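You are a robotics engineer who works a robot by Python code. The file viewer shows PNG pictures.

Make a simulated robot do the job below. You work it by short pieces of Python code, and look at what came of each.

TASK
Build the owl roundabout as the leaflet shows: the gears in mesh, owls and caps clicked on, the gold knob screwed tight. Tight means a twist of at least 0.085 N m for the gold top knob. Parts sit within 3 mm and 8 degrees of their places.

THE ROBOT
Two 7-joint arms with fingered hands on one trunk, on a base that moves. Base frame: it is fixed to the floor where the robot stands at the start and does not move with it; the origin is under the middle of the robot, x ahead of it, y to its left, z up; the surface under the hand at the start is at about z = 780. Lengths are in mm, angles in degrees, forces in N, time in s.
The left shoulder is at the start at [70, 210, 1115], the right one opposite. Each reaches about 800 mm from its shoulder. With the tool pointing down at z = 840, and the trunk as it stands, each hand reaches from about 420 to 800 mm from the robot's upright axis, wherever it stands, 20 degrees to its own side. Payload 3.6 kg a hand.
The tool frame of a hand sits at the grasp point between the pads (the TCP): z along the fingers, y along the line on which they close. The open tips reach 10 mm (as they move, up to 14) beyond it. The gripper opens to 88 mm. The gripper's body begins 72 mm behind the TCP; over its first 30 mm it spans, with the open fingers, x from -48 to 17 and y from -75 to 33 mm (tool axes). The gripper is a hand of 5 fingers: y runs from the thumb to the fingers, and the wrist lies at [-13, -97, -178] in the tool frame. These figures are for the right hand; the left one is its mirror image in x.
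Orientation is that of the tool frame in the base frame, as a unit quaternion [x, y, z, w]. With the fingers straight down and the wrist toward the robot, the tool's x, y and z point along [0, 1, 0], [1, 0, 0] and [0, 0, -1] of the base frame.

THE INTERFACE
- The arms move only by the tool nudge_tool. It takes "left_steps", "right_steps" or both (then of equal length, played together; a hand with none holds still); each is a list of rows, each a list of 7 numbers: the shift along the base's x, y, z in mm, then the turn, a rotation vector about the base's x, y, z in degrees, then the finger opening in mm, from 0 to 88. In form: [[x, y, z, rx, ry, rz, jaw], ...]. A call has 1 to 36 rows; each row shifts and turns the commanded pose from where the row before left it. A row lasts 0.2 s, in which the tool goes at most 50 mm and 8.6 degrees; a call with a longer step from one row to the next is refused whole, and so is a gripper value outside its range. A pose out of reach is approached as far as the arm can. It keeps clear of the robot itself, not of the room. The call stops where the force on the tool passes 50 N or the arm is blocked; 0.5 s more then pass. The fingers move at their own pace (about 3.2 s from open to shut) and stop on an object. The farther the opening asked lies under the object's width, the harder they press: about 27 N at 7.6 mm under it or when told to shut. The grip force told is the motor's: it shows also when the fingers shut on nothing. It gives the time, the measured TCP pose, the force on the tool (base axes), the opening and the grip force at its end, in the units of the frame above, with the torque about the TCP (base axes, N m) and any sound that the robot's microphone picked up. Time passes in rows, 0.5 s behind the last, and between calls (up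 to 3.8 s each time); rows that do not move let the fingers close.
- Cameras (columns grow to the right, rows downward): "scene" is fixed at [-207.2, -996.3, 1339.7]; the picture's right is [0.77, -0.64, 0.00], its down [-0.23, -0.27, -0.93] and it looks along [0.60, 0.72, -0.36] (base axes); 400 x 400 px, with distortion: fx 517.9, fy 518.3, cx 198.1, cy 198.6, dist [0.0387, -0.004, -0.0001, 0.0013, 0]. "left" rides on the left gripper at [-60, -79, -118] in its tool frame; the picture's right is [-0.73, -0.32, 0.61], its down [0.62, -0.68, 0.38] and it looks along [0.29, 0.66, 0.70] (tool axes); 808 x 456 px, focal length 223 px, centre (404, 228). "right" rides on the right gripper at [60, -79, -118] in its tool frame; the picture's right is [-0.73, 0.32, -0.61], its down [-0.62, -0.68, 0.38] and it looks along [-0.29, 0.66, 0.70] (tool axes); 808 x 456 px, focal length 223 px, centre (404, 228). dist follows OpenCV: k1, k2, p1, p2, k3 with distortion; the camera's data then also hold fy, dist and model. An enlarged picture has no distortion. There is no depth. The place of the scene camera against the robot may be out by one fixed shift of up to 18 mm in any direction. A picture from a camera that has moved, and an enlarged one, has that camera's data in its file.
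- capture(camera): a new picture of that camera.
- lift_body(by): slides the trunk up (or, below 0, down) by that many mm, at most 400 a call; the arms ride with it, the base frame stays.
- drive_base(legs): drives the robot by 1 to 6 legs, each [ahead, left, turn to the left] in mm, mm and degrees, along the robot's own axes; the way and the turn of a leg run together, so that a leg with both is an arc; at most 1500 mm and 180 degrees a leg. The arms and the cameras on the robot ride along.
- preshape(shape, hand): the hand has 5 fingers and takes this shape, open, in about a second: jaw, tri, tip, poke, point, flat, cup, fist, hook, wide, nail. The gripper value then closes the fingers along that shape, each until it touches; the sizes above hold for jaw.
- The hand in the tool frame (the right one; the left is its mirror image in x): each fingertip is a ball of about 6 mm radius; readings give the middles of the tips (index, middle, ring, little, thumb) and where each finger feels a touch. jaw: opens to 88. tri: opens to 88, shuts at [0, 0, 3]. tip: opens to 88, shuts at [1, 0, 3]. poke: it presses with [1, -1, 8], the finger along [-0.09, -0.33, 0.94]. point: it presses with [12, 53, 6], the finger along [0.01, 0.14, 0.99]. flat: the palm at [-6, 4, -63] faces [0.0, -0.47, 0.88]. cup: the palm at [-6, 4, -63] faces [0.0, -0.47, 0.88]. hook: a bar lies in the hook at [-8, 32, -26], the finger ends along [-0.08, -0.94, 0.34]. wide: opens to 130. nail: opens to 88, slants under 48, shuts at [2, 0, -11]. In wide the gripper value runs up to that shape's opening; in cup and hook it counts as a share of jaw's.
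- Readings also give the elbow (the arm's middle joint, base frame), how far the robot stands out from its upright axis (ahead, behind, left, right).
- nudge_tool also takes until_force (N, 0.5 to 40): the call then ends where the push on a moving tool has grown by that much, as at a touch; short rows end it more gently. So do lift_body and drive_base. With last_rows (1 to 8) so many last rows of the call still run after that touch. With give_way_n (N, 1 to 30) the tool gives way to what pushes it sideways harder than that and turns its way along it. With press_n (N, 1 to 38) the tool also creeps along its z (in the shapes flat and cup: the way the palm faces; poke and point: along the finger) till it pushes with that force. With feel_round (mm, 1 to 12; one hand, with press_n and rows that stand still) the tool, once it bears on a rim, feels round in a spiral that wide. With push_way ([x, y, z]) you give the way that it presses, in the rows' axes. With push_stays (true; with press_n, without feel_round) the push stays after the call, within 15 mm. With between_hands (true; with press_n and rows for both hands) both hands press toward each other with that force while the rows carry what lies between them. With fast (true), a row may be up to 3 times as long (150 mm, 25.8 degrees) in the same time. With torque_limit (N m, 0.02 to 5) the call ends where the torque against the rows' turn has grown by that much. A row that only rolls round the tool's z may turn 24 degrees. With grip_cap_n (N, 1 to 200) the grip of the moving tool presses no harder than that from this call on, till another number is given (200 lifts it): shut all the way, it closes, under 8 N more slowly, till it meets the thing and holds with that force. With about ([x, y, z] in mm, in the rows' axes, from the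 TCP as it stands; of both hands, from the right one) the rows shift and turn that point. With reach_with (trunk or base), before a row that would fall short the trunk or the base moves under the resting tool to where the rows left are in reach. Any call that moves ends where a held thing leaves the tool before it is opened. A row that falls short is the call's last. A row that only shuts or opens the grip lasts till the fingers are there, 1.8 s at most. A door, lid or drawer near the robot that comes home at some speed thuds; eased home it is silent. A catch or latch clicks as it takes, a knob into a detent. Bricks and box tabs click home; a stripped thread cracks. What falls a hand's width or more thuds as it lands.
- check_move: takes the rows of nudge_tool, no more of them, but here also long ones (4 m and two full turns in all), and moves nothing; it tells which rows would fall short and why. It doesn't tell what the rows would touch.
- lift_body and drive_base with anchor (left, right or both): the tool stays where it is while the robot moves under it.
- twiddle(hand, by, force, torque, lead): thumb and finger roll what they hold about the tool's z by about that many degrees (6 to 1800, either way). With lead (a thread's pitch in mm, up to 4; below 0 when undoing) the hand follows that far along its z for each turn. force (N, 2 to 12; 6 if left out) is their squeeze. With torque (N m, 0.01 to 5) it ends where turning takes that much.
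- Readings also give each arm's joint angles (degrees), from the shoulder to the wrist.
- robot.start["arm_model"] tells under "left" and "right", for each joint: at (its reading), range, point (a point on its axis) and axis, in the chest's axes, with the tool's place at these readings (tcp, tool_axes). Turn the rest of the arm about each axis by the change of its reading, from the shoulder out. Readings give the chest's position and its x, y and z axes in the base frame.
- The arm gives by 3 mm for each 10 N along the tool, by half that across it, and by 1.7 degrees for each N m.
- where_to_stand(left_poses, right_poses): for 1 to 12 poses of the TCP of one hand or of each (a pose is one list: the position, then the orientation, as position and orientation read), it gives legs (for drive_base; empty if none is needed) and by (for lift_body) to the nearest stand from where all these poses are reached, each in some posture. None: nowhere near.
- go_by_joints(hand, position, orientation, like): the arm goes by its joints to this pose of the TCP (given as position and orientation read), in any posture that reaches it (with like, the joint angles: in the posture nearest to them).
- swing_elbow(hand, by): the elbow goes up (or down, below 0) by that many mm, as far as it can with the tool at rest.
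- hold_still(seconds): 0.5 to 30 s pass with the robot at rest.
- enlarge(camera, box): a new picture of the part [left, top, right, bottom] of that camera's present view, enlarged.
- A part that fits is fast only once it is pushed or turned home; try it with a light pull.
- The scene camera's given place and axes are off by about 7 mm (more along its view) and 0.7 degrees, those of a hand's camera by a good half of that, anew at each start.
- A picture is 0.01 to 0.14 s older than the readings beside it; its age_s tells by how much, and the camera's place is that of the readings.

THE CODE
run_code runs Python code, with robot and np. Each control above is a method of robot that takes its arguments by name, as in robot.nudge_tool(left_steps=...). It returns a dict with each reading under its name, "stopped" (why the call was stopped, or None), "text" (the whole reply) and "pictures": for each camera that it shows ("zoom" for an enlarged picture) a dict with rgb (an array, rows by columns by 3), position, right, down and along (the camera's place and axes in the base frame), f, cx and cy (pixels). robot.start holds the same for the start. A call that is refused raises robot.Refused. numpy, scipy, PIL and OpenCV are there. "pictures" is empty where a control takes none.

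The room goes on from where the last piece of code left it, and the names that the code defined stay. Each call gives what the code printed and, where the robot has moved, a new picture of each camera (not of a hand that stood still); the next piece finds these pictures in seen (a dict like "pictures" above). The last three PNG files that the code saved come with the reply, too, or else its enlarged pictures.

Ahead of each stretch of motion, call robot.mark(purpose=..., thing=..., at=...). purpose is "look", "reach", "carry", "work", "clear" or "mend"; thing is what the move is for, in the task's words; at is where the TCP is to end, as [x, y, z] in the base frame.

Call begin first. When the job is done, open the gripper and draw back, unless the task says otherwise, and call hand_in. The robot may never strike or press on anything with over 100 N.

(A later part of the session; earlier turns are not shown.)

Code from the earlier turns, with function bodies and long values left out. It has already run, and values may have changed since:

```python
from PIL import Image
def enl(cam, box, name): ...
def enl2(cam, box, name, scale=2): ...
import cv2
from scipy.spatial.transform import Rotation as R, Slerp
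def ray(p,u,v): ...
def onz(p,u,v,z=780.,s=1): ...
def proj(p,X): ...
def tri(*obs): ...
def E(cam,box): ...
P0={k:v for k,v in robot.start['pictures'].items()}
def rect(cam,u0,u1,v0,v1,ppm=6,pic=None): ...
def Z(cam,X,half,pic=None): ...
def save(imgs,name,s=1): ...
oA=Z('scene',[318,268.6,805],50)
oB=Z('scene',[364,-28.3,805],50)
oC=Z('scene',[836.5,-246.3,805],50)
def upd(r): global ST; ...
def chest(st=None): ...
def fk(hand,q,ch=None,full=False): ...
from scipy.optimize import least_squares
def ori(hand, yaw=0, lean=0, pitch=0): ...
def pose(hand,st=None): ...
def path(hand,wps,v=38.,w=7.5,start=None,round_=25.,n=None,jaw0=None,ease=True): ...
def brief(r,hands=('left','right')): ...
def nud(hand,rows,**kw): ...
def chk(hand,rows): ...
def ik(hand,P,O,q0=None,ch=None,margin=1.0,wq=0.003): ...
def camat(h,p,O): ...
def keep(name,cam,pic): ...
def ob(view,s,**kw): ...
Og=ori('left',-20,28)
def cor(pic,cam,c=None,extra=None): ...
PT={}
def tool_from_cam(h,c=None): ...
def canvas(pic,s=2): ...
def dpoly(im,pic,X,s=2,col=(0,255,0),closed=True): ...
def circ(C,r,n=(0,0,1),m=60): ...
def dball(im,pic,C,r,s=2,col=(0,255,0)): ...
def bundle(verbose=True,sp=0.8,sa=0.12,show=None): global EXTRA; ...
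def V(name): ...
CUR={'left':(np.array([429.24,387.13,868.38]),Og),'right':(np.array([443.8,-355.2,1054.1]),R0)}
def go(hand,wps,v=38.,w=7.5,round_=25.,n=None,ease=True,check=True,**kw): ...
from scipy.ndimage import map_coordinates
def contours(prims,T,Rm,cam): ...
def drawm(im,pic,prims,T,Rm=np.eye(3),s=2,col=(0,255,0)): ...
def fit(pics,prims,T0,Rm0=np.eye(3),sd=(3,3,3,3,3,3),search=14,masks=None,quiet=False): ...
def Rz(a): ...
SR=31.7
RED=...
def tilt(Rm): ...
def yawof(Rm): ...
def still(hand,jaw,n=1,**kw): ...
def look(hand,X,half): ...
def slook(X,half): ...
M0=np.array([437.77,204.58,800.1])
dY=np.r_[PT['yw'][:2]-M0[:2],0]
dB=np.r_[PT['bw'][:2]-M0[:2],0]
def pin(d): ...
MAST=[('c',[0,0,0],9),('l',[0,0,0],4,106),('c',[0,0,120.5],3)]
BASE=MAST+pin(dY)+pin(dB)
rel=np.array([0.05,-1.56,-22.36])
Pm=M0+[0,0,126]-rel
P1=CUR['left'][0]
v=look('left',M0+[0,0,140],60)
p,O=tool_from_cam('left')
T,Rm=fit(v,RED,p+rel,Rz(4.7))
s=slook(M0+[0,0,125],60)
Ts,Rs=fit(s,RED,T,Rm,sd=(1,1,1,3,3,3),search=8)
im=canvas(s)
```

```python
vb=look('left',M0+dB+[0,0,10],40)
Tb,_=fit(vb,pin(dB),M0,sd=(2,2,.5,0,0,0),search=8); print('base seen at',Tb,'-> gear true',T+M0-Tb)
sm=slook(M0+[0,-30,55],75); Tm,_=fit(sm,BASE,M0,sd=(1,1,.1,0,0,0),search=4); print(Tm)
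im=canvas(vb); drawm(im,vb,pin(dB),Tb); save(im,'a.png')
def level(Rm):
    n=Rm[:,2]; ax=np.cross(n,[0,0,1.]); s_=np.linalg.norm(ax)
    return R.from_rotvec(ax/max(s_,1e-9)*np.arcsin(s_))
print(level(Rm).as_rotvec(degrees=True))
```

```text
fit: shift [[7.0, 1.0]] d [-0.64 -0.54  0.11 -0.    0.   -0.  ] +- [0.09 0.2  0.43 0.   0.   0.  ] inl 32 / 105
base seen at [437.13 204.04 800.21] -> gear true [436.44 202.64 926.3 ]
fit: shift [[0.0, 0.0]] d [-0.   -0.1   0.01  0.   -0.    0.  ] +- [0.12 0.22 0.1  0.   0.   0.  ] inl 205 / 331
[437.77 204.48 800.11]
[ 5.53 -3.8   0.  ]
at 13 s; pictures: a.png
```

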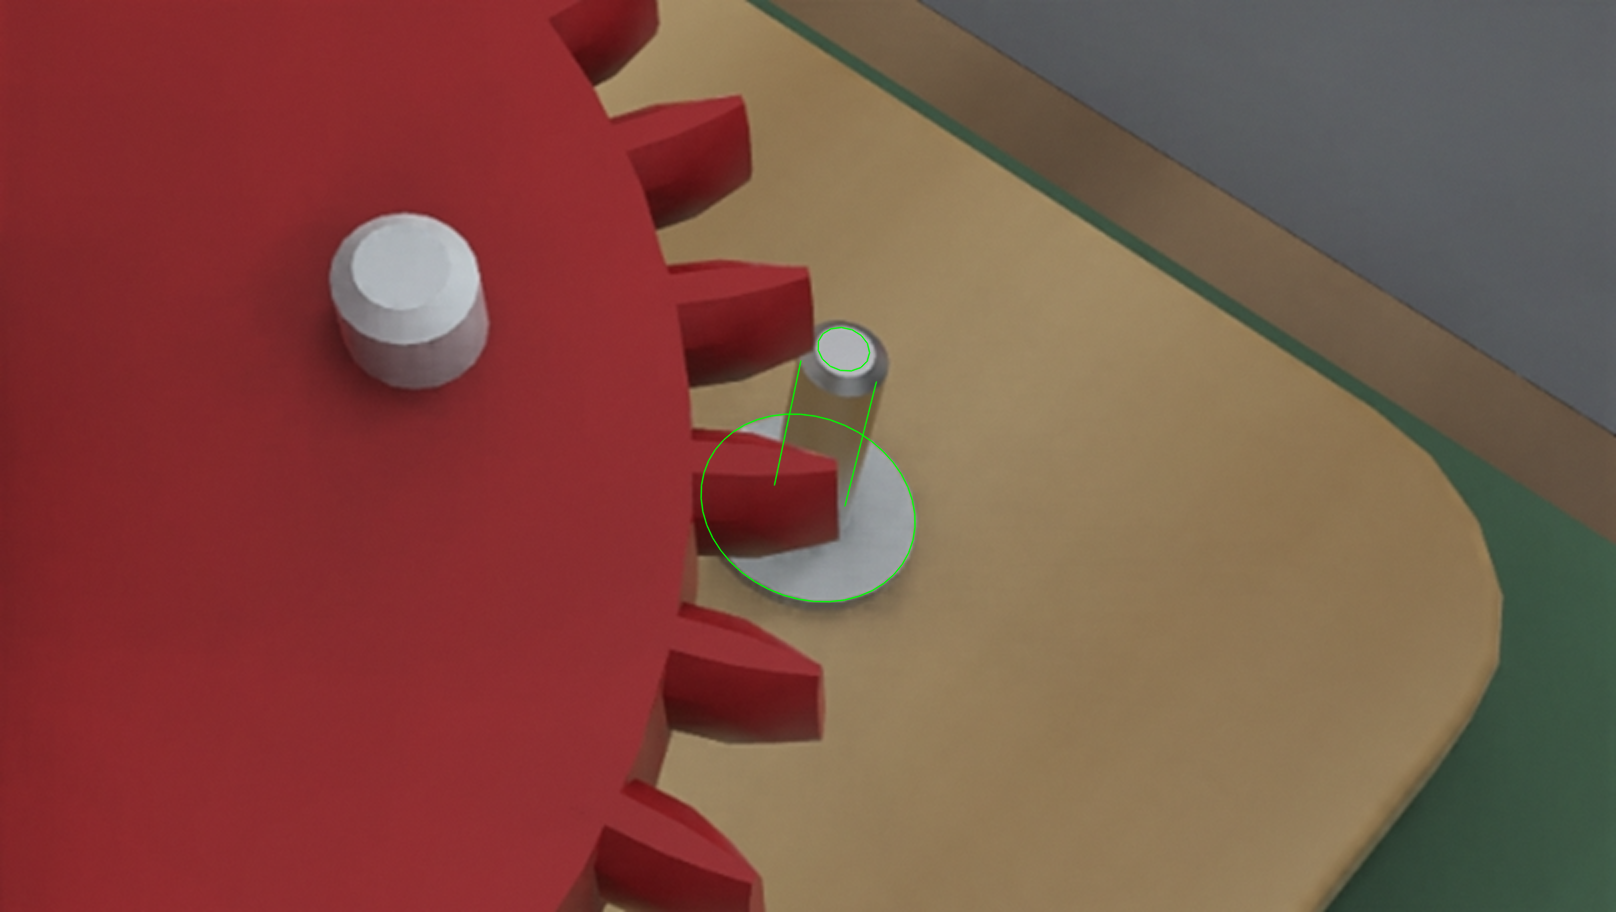

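```python
def pin(d): return [('c',d,9),('l',d,3.25,28.5),('c',d+[0,0,30],2.2)]
BASE=MAST+pin(dY)+pin(dB)
def place_to(hand,Tobj,Ptcp,Ttarget,dR):
    """TCP pose that takes the object point Tobj (TCP truly at Ptcp) to Ttarget with turn dR"""
    return np.array(Ttarget)+dR.apply(Ptcp-Tobj), dR*CUR[hand][1]
Tg=np.array([436.5,202.55,926.5]); Pt=Tg-(T-p); CUR['left']=(Pt,CUR['left'][1])
Pn,On=place_to('left',Tg,Pt,M0+[0,0,122],R.from_rotvec([5.5,-3.9,0],degrees=True))
r=go('left',[(Pn,On,0)],n=3,ease=False)
def meas_red(zg):
    global v,p,O,T,Rm,s,Ts,Rs
    v=look('left',M0+[0,0,zg+14],60); p,O=tool_from_cam('left')
    T,Rm=fit(v,RED,M0+[0,0,zg],Rz(4.7)); print(T,tilt(Rm),yawof(Rm),'rel',T-p)
    vb=look('left',M0+dB+[0,0,10],40); Tb,_=fit(vb,pin(dB),M0,sd=(2,2,.5,0,0,0),search=10); print('gear - mast',T-Tb)
    s=slook(M0+[0,0,zg],60); Ts,Rs=fit(s,RED,T+M0-Tb,Rm,sd=(.5,.5,.5,3,3,3),search=8); print('scene',Ts-M0,tilt(Rs),yawof(Rs))
    im=canvas(v,1); drawm(im,v,RED,T,Rm,s=1); im2=canvas(vb,1); drawm(im2,vb,pin(dB),Tb,s=1); save([im,im2],'a.png'); im=canvas(s); drawm(im,s,RED,Ts,Rs); save(im,'b.png')
meas_red(122)
```

```text
stopped: None | t 14.4
  left [438.1, 206.2, 946.3] [0.808, 0.559, -0.146, 0.117] F [-0.1, -0.7, -0.6] T [-0.02, -0.01, -0.01] gap 16.1 grip 13.9
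    tips [[-6.8, 13.3, 2.5], [7.2, 13.3, 3.5], [21.1, -4.1, -55.3], [30.8, -5.5, -58.8], [-1.0, -14.0, 1.6]] q [97.2, 80.2, -99.8, 127.7, 87.5, -43.7, 34.9] elbow [150.7, 509.4, 1117.5]
   * left_touch : [[-5.1, 10.6, 2.0], [4.9, 9.6, 3.8], None, None, [0.1, -9.4, 1.6]]
   * left joints allow a turn about the tool's z of : [100.0, -130.0]
    CUR [437.39 206.21 944.2 ] cam-derived [437.75 206.74 945.86] rot err [ 0.05  0.34 -0.26]
fit: shift [[-4.0, -2.0]] d [ 0.22  0.46  1.63 -0.35  0.14  0.24] +- [0.07 0.05 0.11 0.12 0.14 0.12] inl 187 / 289
[437.99 205.04 923.73] [0.14 0.35] 4.94 rel [  0.24  -1.7  -22.13]
fit: shift [[1.0, -1.0]] d [ 0.03 -0.13  0.2  -0.    0.    0.  ] +- [0.11 0.17 0.4  0.   0.   0.  ] inl 55 / 105
gear - mast [  0.19   0.59 123.43]
fit: shift [[3.0, 4.0]] d [ 0.51 -0.56 -1.1   0.07  0.37  0.2 ] +- [0.22 0.41 0.14 0.07 0.07 0.27] inl 201 / 289
scene [  0.7    0.03 122.33] [0.5  0.28] 5.15
at 14 s; pictures: scene, left, a.png, b.png
```

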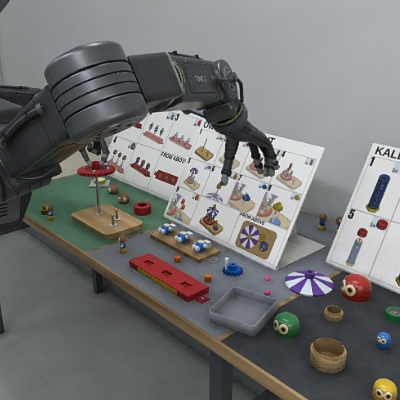

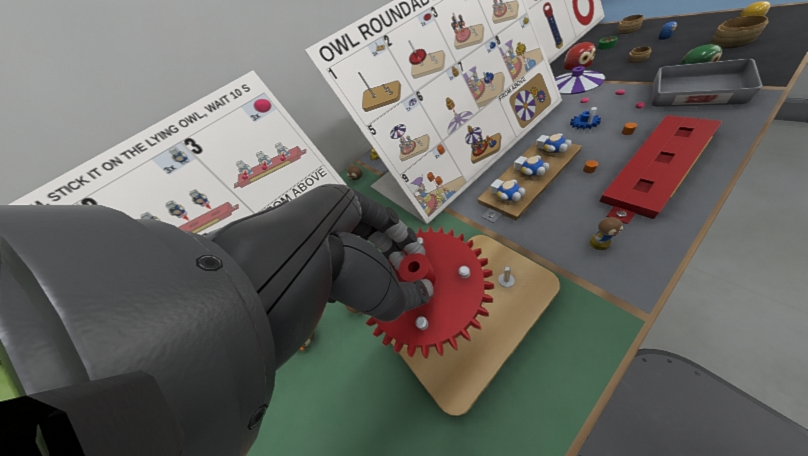

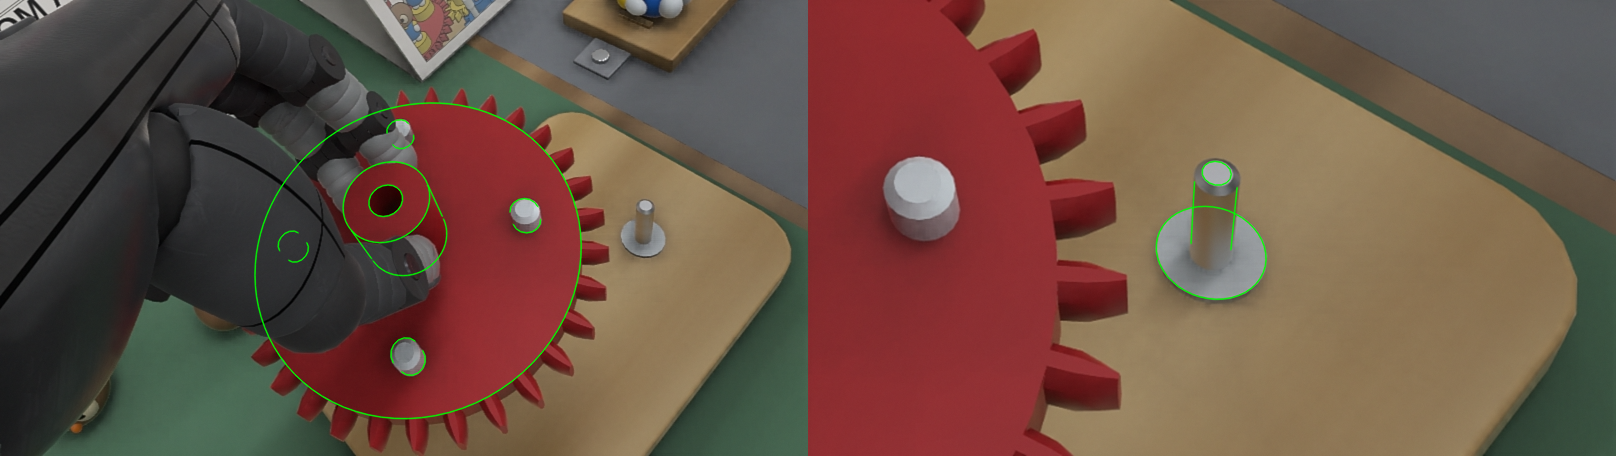

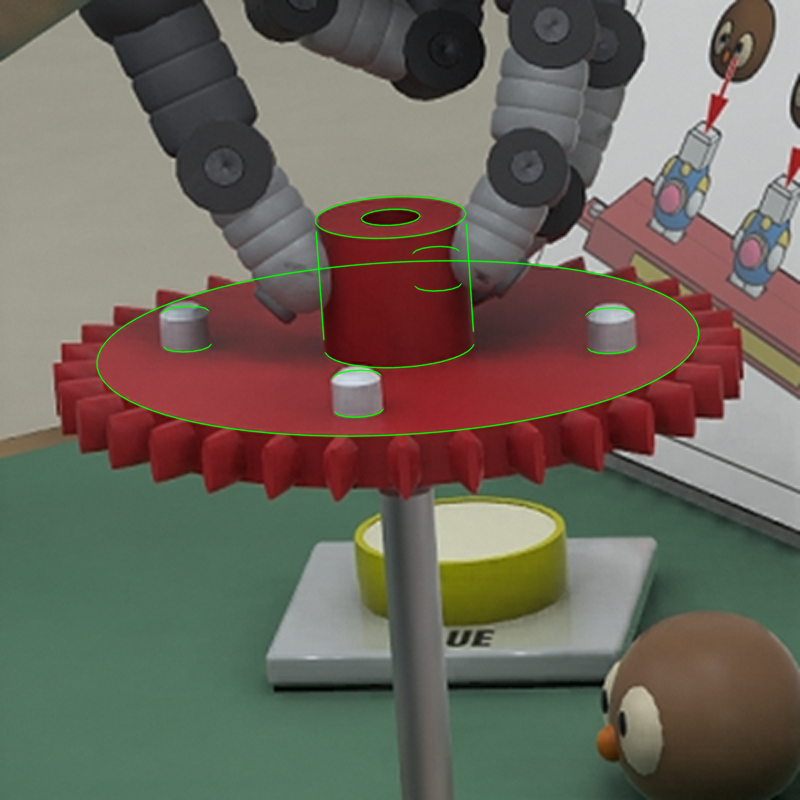

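```python
rows=[[-0.6,0,-1,0,0,0,0],[0,0,-2,0,0,0,0],[0,0,-2,0,0,0,0],[0,0,-3,0,0,0,0]]+[[0,0,-5,0,0,0,0]]*10
r=nud('left',rows,until_force=4)
zg=122.3-58 if not r['stopped'] else r['left_position'][2]-22.1-M0[2]
meas_red(zg)
```

```text
stopped: None | t 17.6
  left [438.0, 205.7, 886.9] [0.808, 0.559, -0.146, 0.117] F [0.8, -1.5, -0.4] T [0.0, 0.01, 0.04] gap 16.1 grip 9.3
    tips [[-6.8, 13.3, 2.5], [7.2, 13.3, 3.5], [21.1, -4.1, -55.3], [30.8, -5.3, -59.7], [-1.0, -14.0, 1.6]] q [89.4, 79.1, -103.5, 126.2, 78.7, -35.4, 36.3] elbow [160.6, 506.2, 1106.1]
   * left_touch : [[-5.1, 10.9, 2.1], [5.2, 10.2, 3.6], None, None, [-0.2, -9.9, 1.6]]
   * left joints allow a turn about the tool's z of : [10.0, -150.0]
fit: shift [[3.0, 9.0]] d [-2.18  0.95 -0.22 -0.43  0.09  0.21] +- [0.08 0.06 0.13 0.14 0.15 0.11] inl 161 / 289
[435.59 205.53 864.18] [0.09 0.43] 4.91 rel [  0.32  -1.79 -22.34]
fit: shift [[8.0, 10.0]] d [-1.94  0.7  -0.19 -0.    0.   -0.  ] +- [0.12 0.19 0.36 0.   0.   0.  ] inl 58 / 105
gear - mast [-0.24  0.25 64.27]
fit: shift [[0.0, -1.0]] d [0.16 0.19 0.31 0.34 0.34 0.13] +- [0.22 0.4  0.16 0.07 0.07 0.22] inl 183 / 289
scene [-0.09  0.44 64.58] [0.43 0.09] 5.04
at 18 s; pictures: scene, left, a.png, b.png
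```

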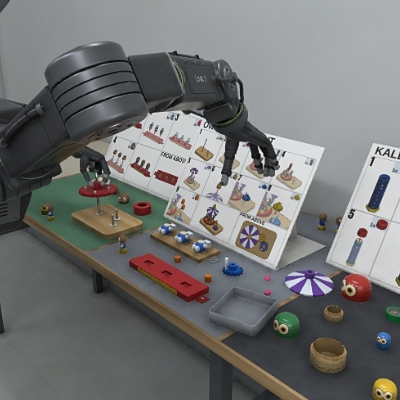

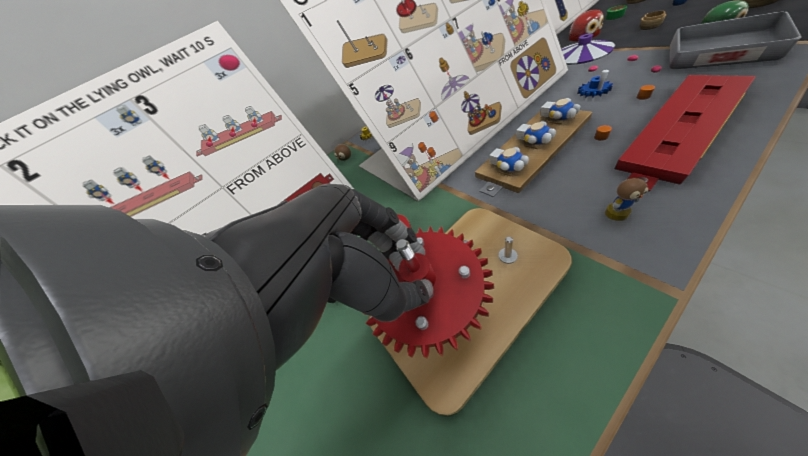

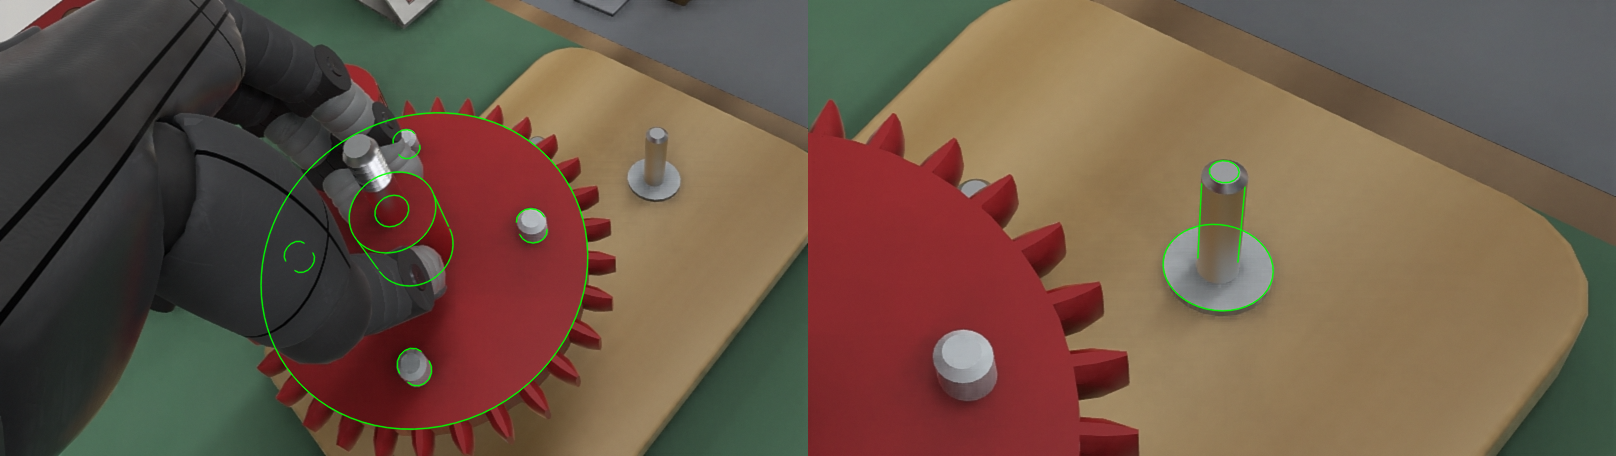

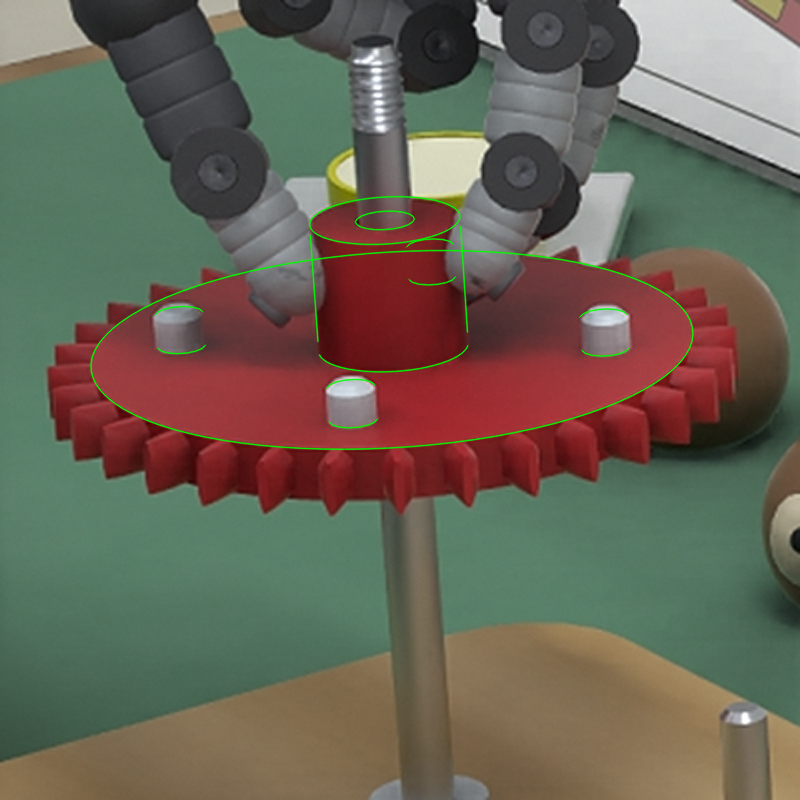

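```python
rows=[[0,-0.2,-5,0,0,0,0]]+[[0,0,-5,0,0,0,0]]*11+[[0,0,-2.5,0,0,0,0],[0,0,-1.5,0,0,0,0],[0,0,-1,0,0,0,0]]
r=nud('left',rows,until_force=4)
zg=max(0,r['left_position'][2]-22.3-M0[2])
meas_red(zg)
```

```text
stopped: None | t 21.3
  left [436.6, 204.6, 822.7] [0.808, 0.559, -0.145, 0.117] F [2.5, 0.6, 3.0] T [0.04, -0.02, 0.0] gap 16.5 grip 14.1
    tips [[-6.8, 13.3, 2.5], [7.2, 13.3, 3.5], [20.3, -2.1, -55.2], [30.5, -3.4, -60.1], [-1.0, -14.0, 1.6]] q [80.4, 75.7, -106.3, 121.9, 67.6, -26.6, 40.6] elbow [171.6, 499.8, 1088.9]
   * left_touch : [[-5.0, 10.8, 1.1], [5.0, 10.0, 3.3], None, None, [-0.1, -10.3, 1.9]]
   * left joints allow a turn about the tool's z of : [0.0, -170.0]
fit: shift [[7.0, 5.0]] d [-2.01 -0.39 -0.13 -0.28 -0.13 -0.38] +- [0.07 0.05 0.13 0.14 0.15 0.11] inl 167 / 289
[435.76 204.19 800.27] [-0.13  0.28] 4.32 rel [  0.21  -1.67 -21.91]
fit: shift [[9.0, 2.0]] d [-1.43 -0.47 -0.08 -0.   -0.   -0.  ] +- [0.13 0.2  0.26 0.   0.   0.  ] inl 54 / 105
gear - mast [-0.58  0.08  0.25]
fit: shift [[1.0, 1.0]] d [ 0.12 -0.25 -0.36  0.2   0.08  0.1 ] +- [0.21 0.4  0.18 0.07 0.07 0.22] inl 198 / 289
scene [-0.46 -0.16 -0.11] [-0.05  0.08] 4.42
at 21 s; pictures: scene, left, a.png, b.png
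```

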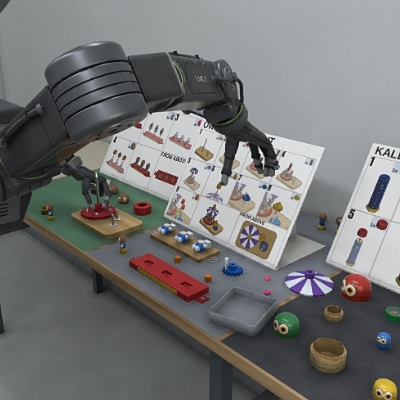

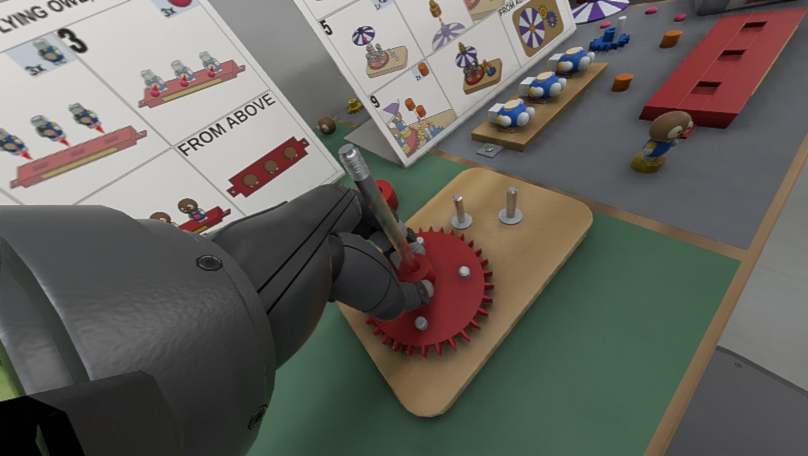

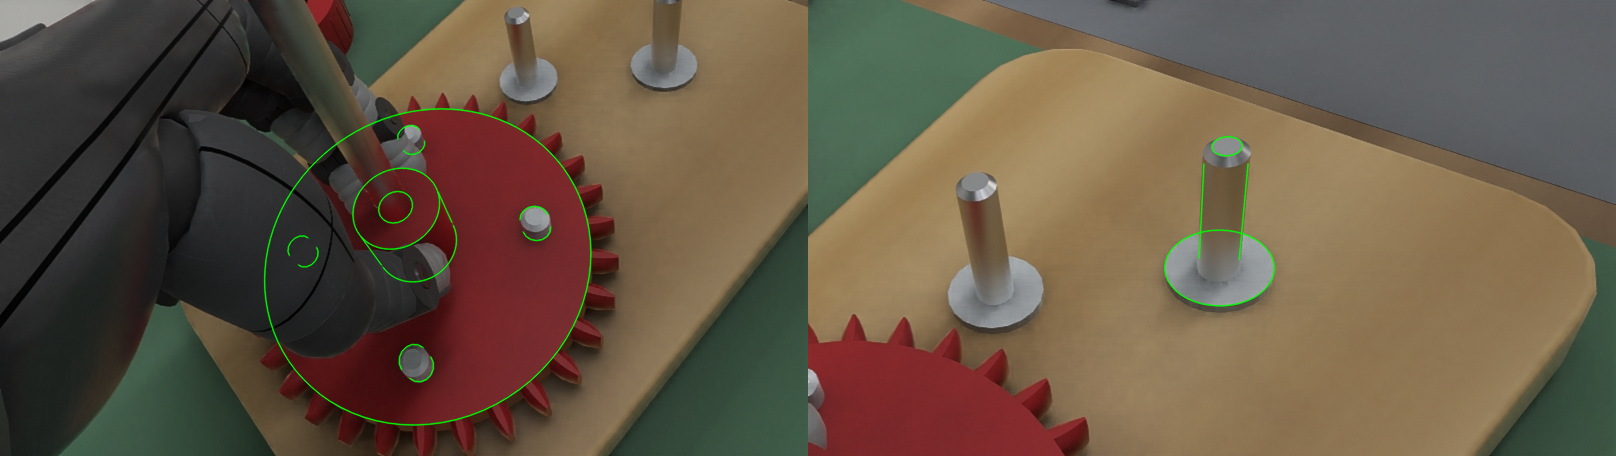

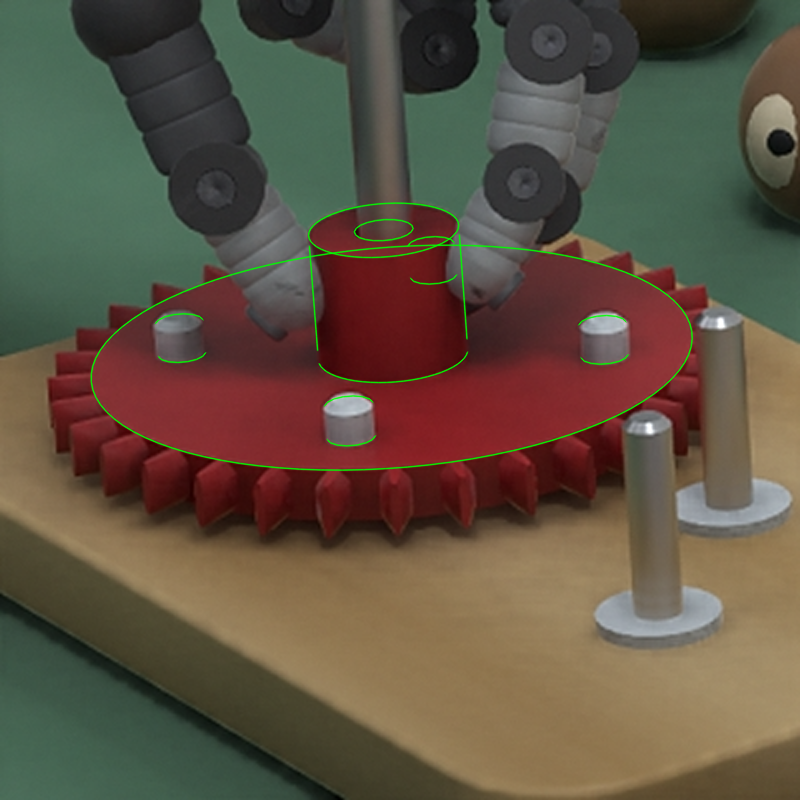

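```python
CUR['left']=(M0+[-0.5,-0.1,0]-(T-p),CUR['left'][1]); print(CUR['left'][0])
cS=lambda q:cor(q,'scene')
A0=onz(cS(oA),210,293,780); B0=onz(cS(oB),204,293,780); C0=onz(cS(oC),190,293,780); print(A0,B0,C0)
vB=look('left',B0+[0,0,22],40); sB=slook(B0+[0,0,22],32); sA=slook(A0+[0,0,22],32); sC=slook(C0+[0,0,22],32)
OWL=[('c',[0,0,0],10,'near'),('c',[0,0,8],10),('l',[0,0,0],10,8),('s',[0,0,35],np.array([10,10.5,10]))]
ims=[]
for q,X in((sA,A0),(sB,B0),(sC,C0)):
    im=canvas(q,1.5); drawm(im,q,OWL,X,s=1.5); ims.append(im)
save(ims,'a.png'); im=canvas(vB); drawm(im,vB,OWL,B0+Tb-M0); save(im,'b.png')
im=canvas(V('L2_knob')); drawm(im,V('L2_knob'),OWL,A0); save(im,'c.png')
```

```text
[437.06 206.15 822.01]
[335.01 297.43 780.  ] [381.59  -8.83 780.  ] [ 867.87 -233.8   780.  ]
at 21 s; pictures: a.png, b.png, c.png
```

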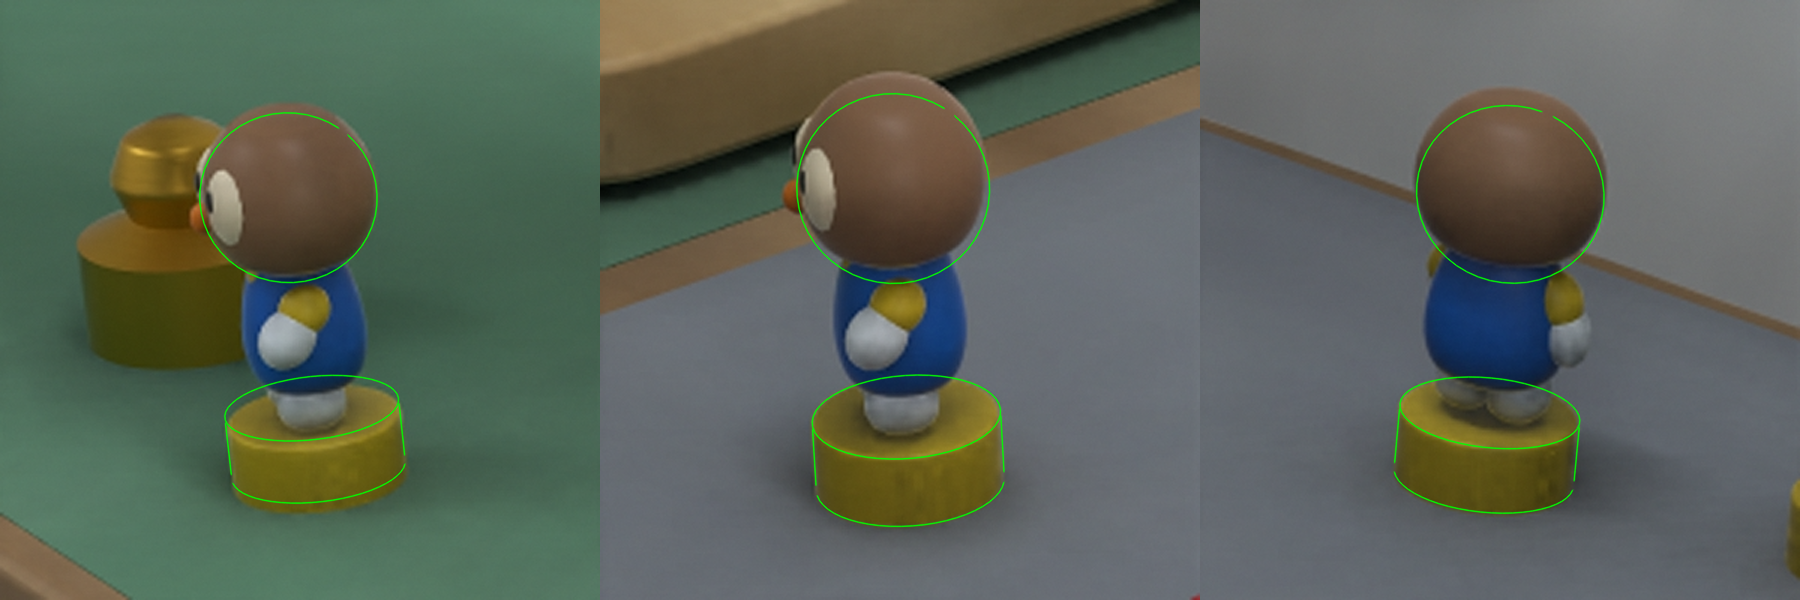

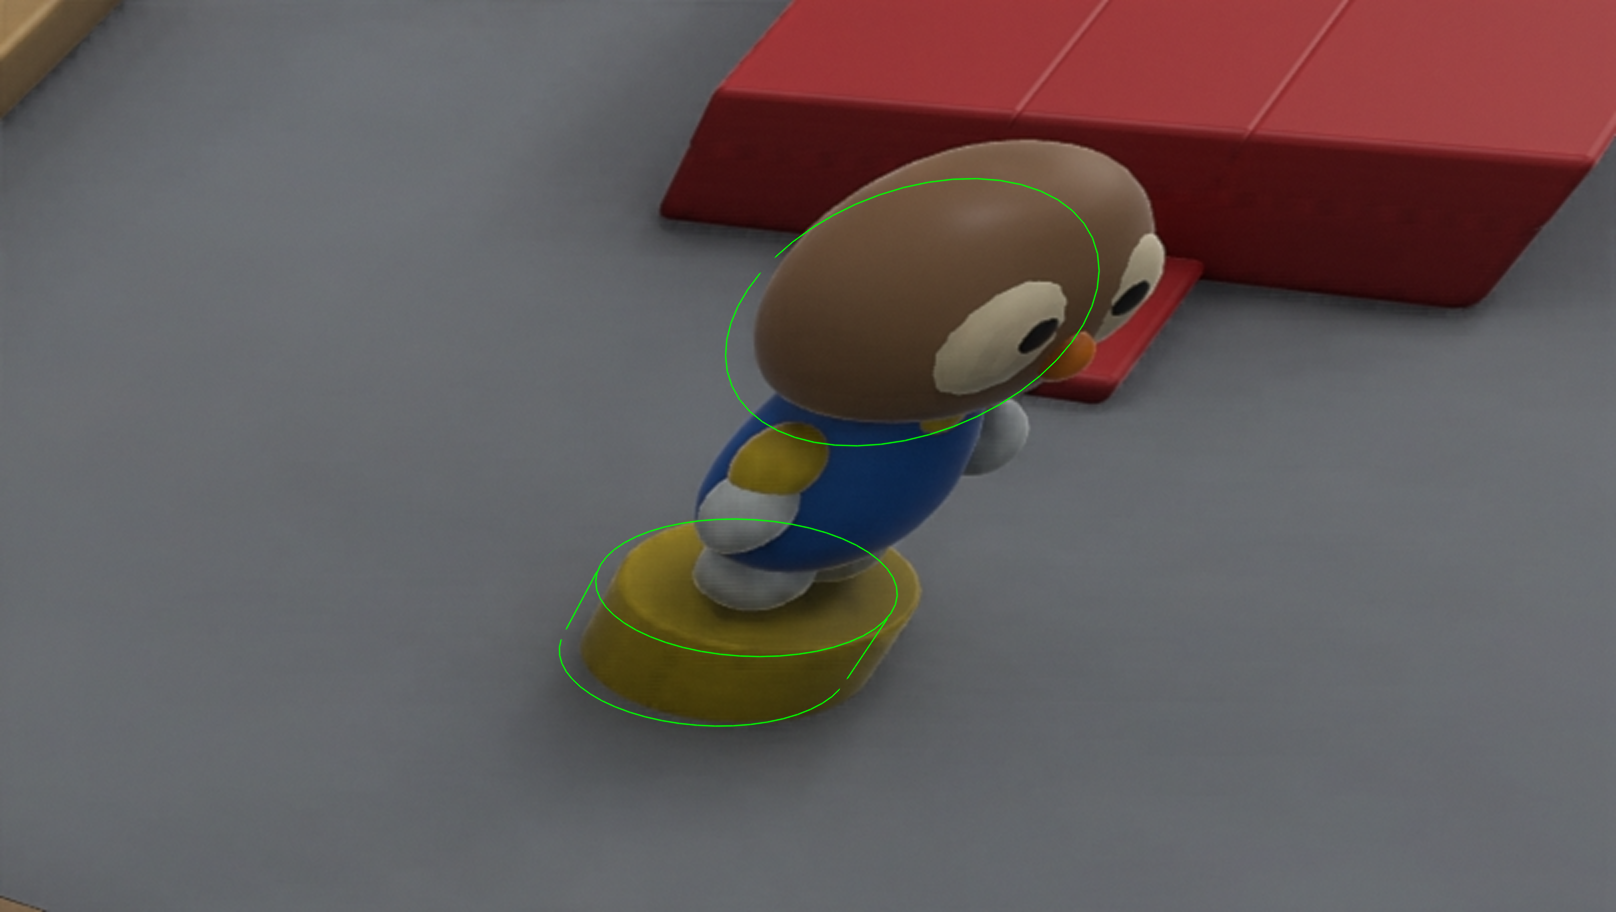

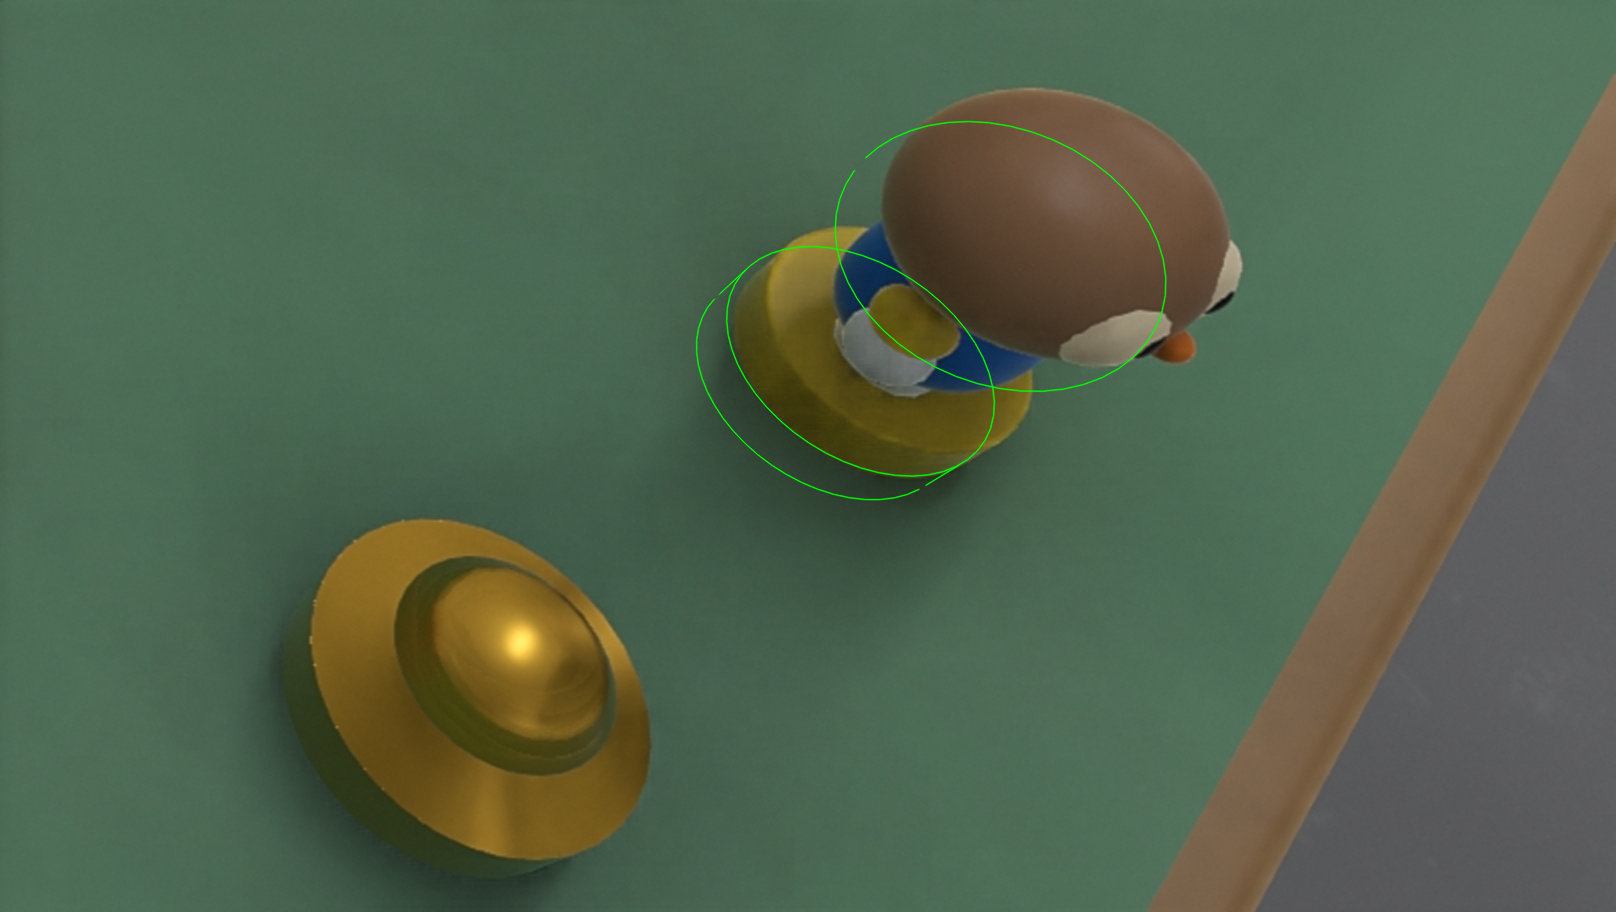

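```python
def shifted(pic,d): q=dict(pic); q['position']=pic['position']+d; return q
vB2=shifted(vB,M0-Tb); vA=V('L2_knob')
FOOT=[('c',[0,0,0],10,'near'),('c',[0,0,8],9.9),('l',[0,0,0],10,8)]
A0,_=fit([vA,sA],FOOT,[334,294.5,780],sd=(2,2,1,0,0,0)); B0,_=fit([vB2,sB],FOOT,[380.5,-10,780],sd=(2,2,1,0,0,0)); C0,_=fit([sC],FOOT,C0,sd=(2,2,0,0,0,0)); print(A0,B0,C0)
for rad in ([9.7,10.7,10.3],[10,10.8,10.4],[9.9,11,10.45]):
    HEAD=[('s',[0,0,37],np.array(rad))]
    print(rad,fit([vA,sA],HEAD,A0,Rz(5),sd=(2,2,2,0,0,0))[0]-A0,fit([vB2,sB],HEAD,B0,Rz(5),sd=(2,2,2,0,0,0))[0]-B0)
print('beak A',tri((vA,1176/2,346/2),(sA,200/1.5,217/1.5))[0]-A0,'beak B',tri((vB2,1070/2,356/2),(sB,194/1.5,196/1.5))[0]-B0)
OWL=FOOT+[('s',[0,0,37],np.array([9.9,10.9,10.4]))]
ims=[]
for q,X,yw in((sA,A0,5),(sB,B0,5),(sC,C0,200)):
    im=canvas(q,1.5); drawm(im,q,OWL,X,Rz(yw),s=1.5); ims.append(im)
save(ims,'a.png'); im=canvas(vB2,1); drawm(im,vB2,OWL,B0,Rz(5),s=1); im2=canvas(vA,1); drawm(im2,vA,OWL,A0,Rz(5),s=1); save([im,im2],'b.png')
```

```text
fit: shift [[5.0, -4.0], [0.0, 1.0]] d [-0.18 -1.05  0.27 -0.   -0.    0.  ] +- [0.02 0.03 0.03 0.   0.   0.  ] inl 96 / 172
fit: shift [[1.0, 0.0], [1.0, -4.0]] d [-0.17  0.45  0.36 -0.    0.    0.  ] +- [0.03 0.04 0.03 0.   0.   0.  ] inl 79 / 172
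fit: shift [[-1.0, 1.0]] d [-0.46 -0.22 -0.    0.   -0.    0.  ] +- [0.05 0.05 0.   0.   0.   0.  ] inl 59 / 86
[333.82 293.45 780.27] [380.33  -9.55 780.36] [ 867.41 -234.02  780.  ]
fit: shift [[0.0, 0.0], [-2.0, -1.0]] d [-0.12  0.07  0.33 -0.    0.    0.  ] +- [0.03 0.04 0.04 0.   0.   0.  ] inl 49 / 96
fit: shift [[-5.0, 1.0], [4.0, -3.0]] d [ 0.53  0.24 -0.07 -0.    0.    0.  ] +- [0.03 0.06 0.03 0.   0.   0.  ] inl 34 / 96
[9.7, 10.7, 10.3] [-0.12  0.07  0.33] [ 0.53  0.24 -0.07]
fit: shift [[-1.0, 1.0], [-3.0, -1.0]] d [-0.12  0.21  0.2  -0.   -0.   -0.  ] +- [0.04 0.05 0.04 0.   0.   0.  ] inl 41 / 96
fit: shift [[-4.0, 0.0], [3.0, -2.0]] d [ 0.64  0.16  0.01 -0.    0.    0.  ] +- [0.04 0.05 0.03 0.   0.   0.  ] inl 37 / 96
[10, 10.8, 10.4] [-0.12  0.21  0.2 ] [0.64 0.16 0.01]
fit: shift [[0.0, 1.0], [-4.0, -1.0]] d [-0.24  0.22  0.17 -0.    0.    0.  ] +- [0.04 0.05 0.04 0.   0.   0.  ] inl 38 / 96
fit: shift [[-4.0, 0.0], [4.0, -2.0]] d [ 0.56  0.12  0.02 -0.    0.   -0.  ] +- [0.04 0.05 0.04 0.   0.   0.  ] inl 34 / 96
[9.9, 11, 10.45] [-0.24  0.22  0.17] [0.56 0.12 0.02]
beak A [-10.29   2.54  35.72] beak B [-9.11  4.02 35.54]
at 21 s; pictures: a.png, b.png
```

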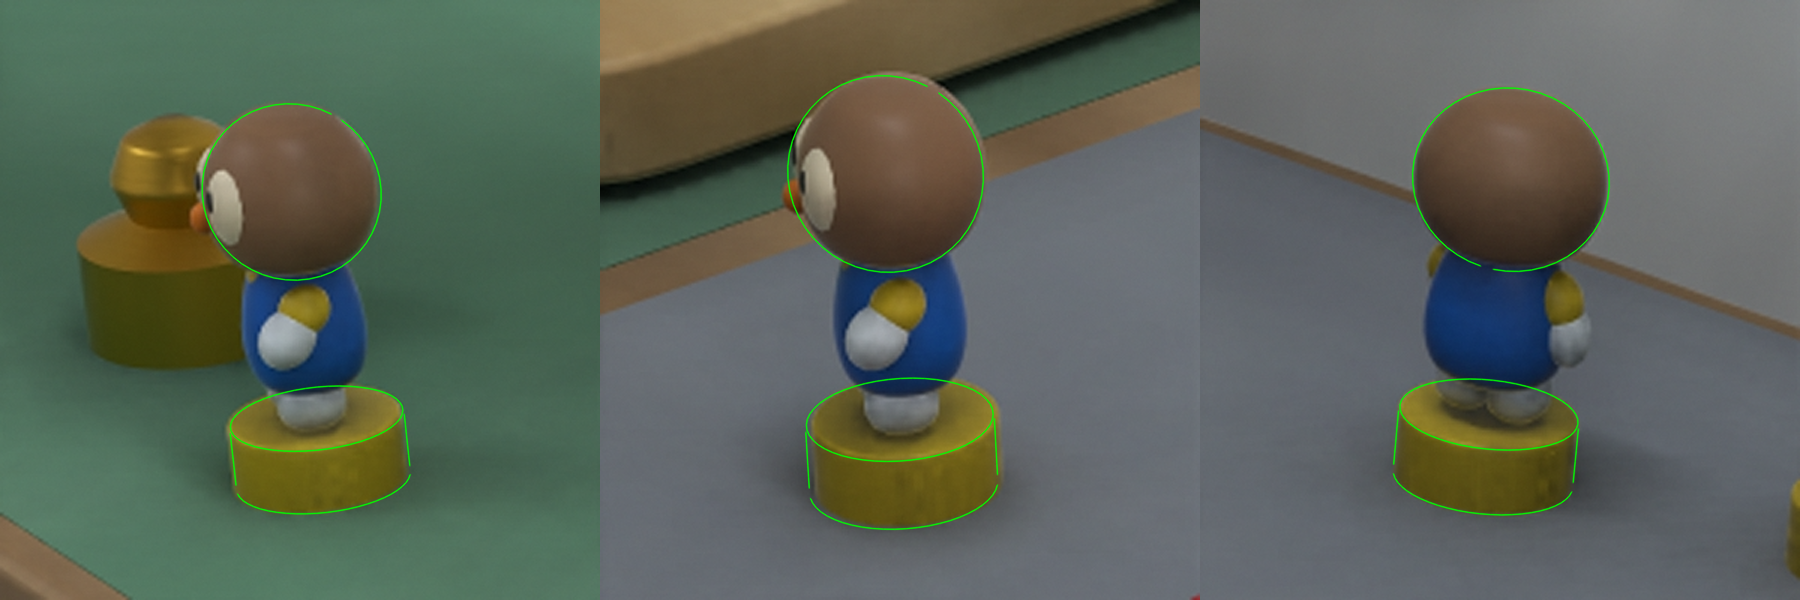

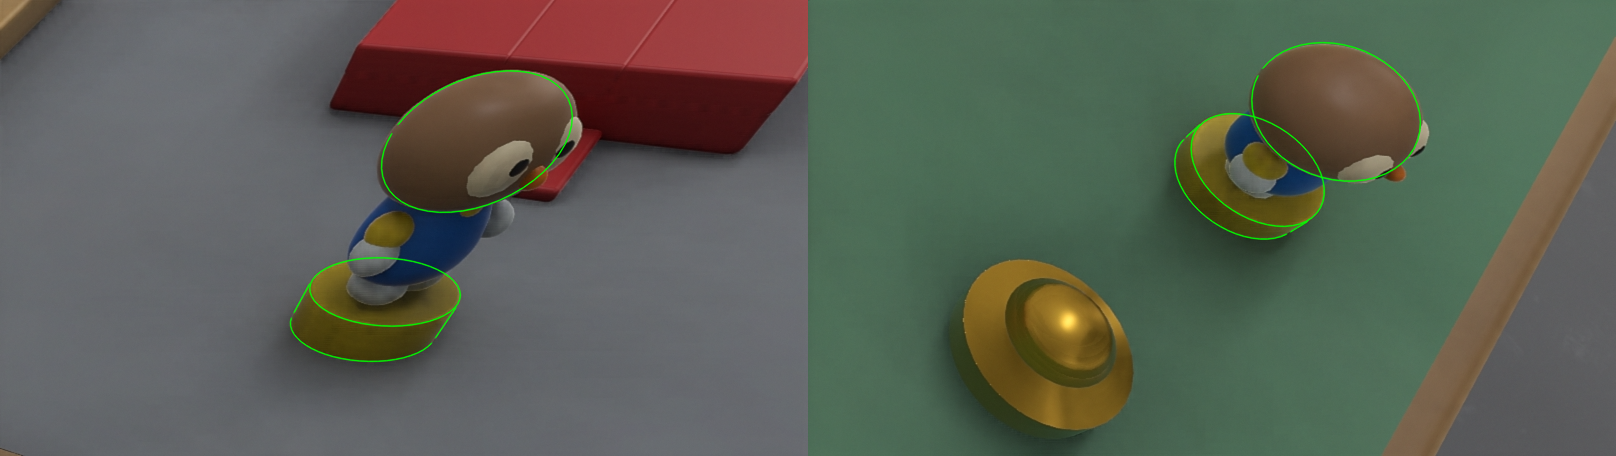

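```python
SC=cor(P0['scene'],'scene')
u1=cor(E('scene',[0,150,250,400]),'scene'); u2=cor(E('scene',[0,0,250,250]),'scene'); u3=cor(E('scene',[190,300,290,400]),'scene')
save(u1,'a.png',3); save(u2,'b.png',3)
cl=cor(robot.capture(camera='left')['pictures']['left'],'left'); cr=robot.capture(camera='right')['pictures']['right']
w1=cor(E('left',[600,338,808,456]),'left'); w2=E('right',[0,320,240,456])
Image.fromarray(np.vstack([w1['rgb'],w2['rgb']])).save('c.png')
print(onz(SC,98,293,0),onz(SC,3,333,0))
```

```text
[ 840.11 1033.02    0.  ] [ 359.95 1008.04    0.  ]
at 21 s; pictures: a.png, b.png, c.png
```

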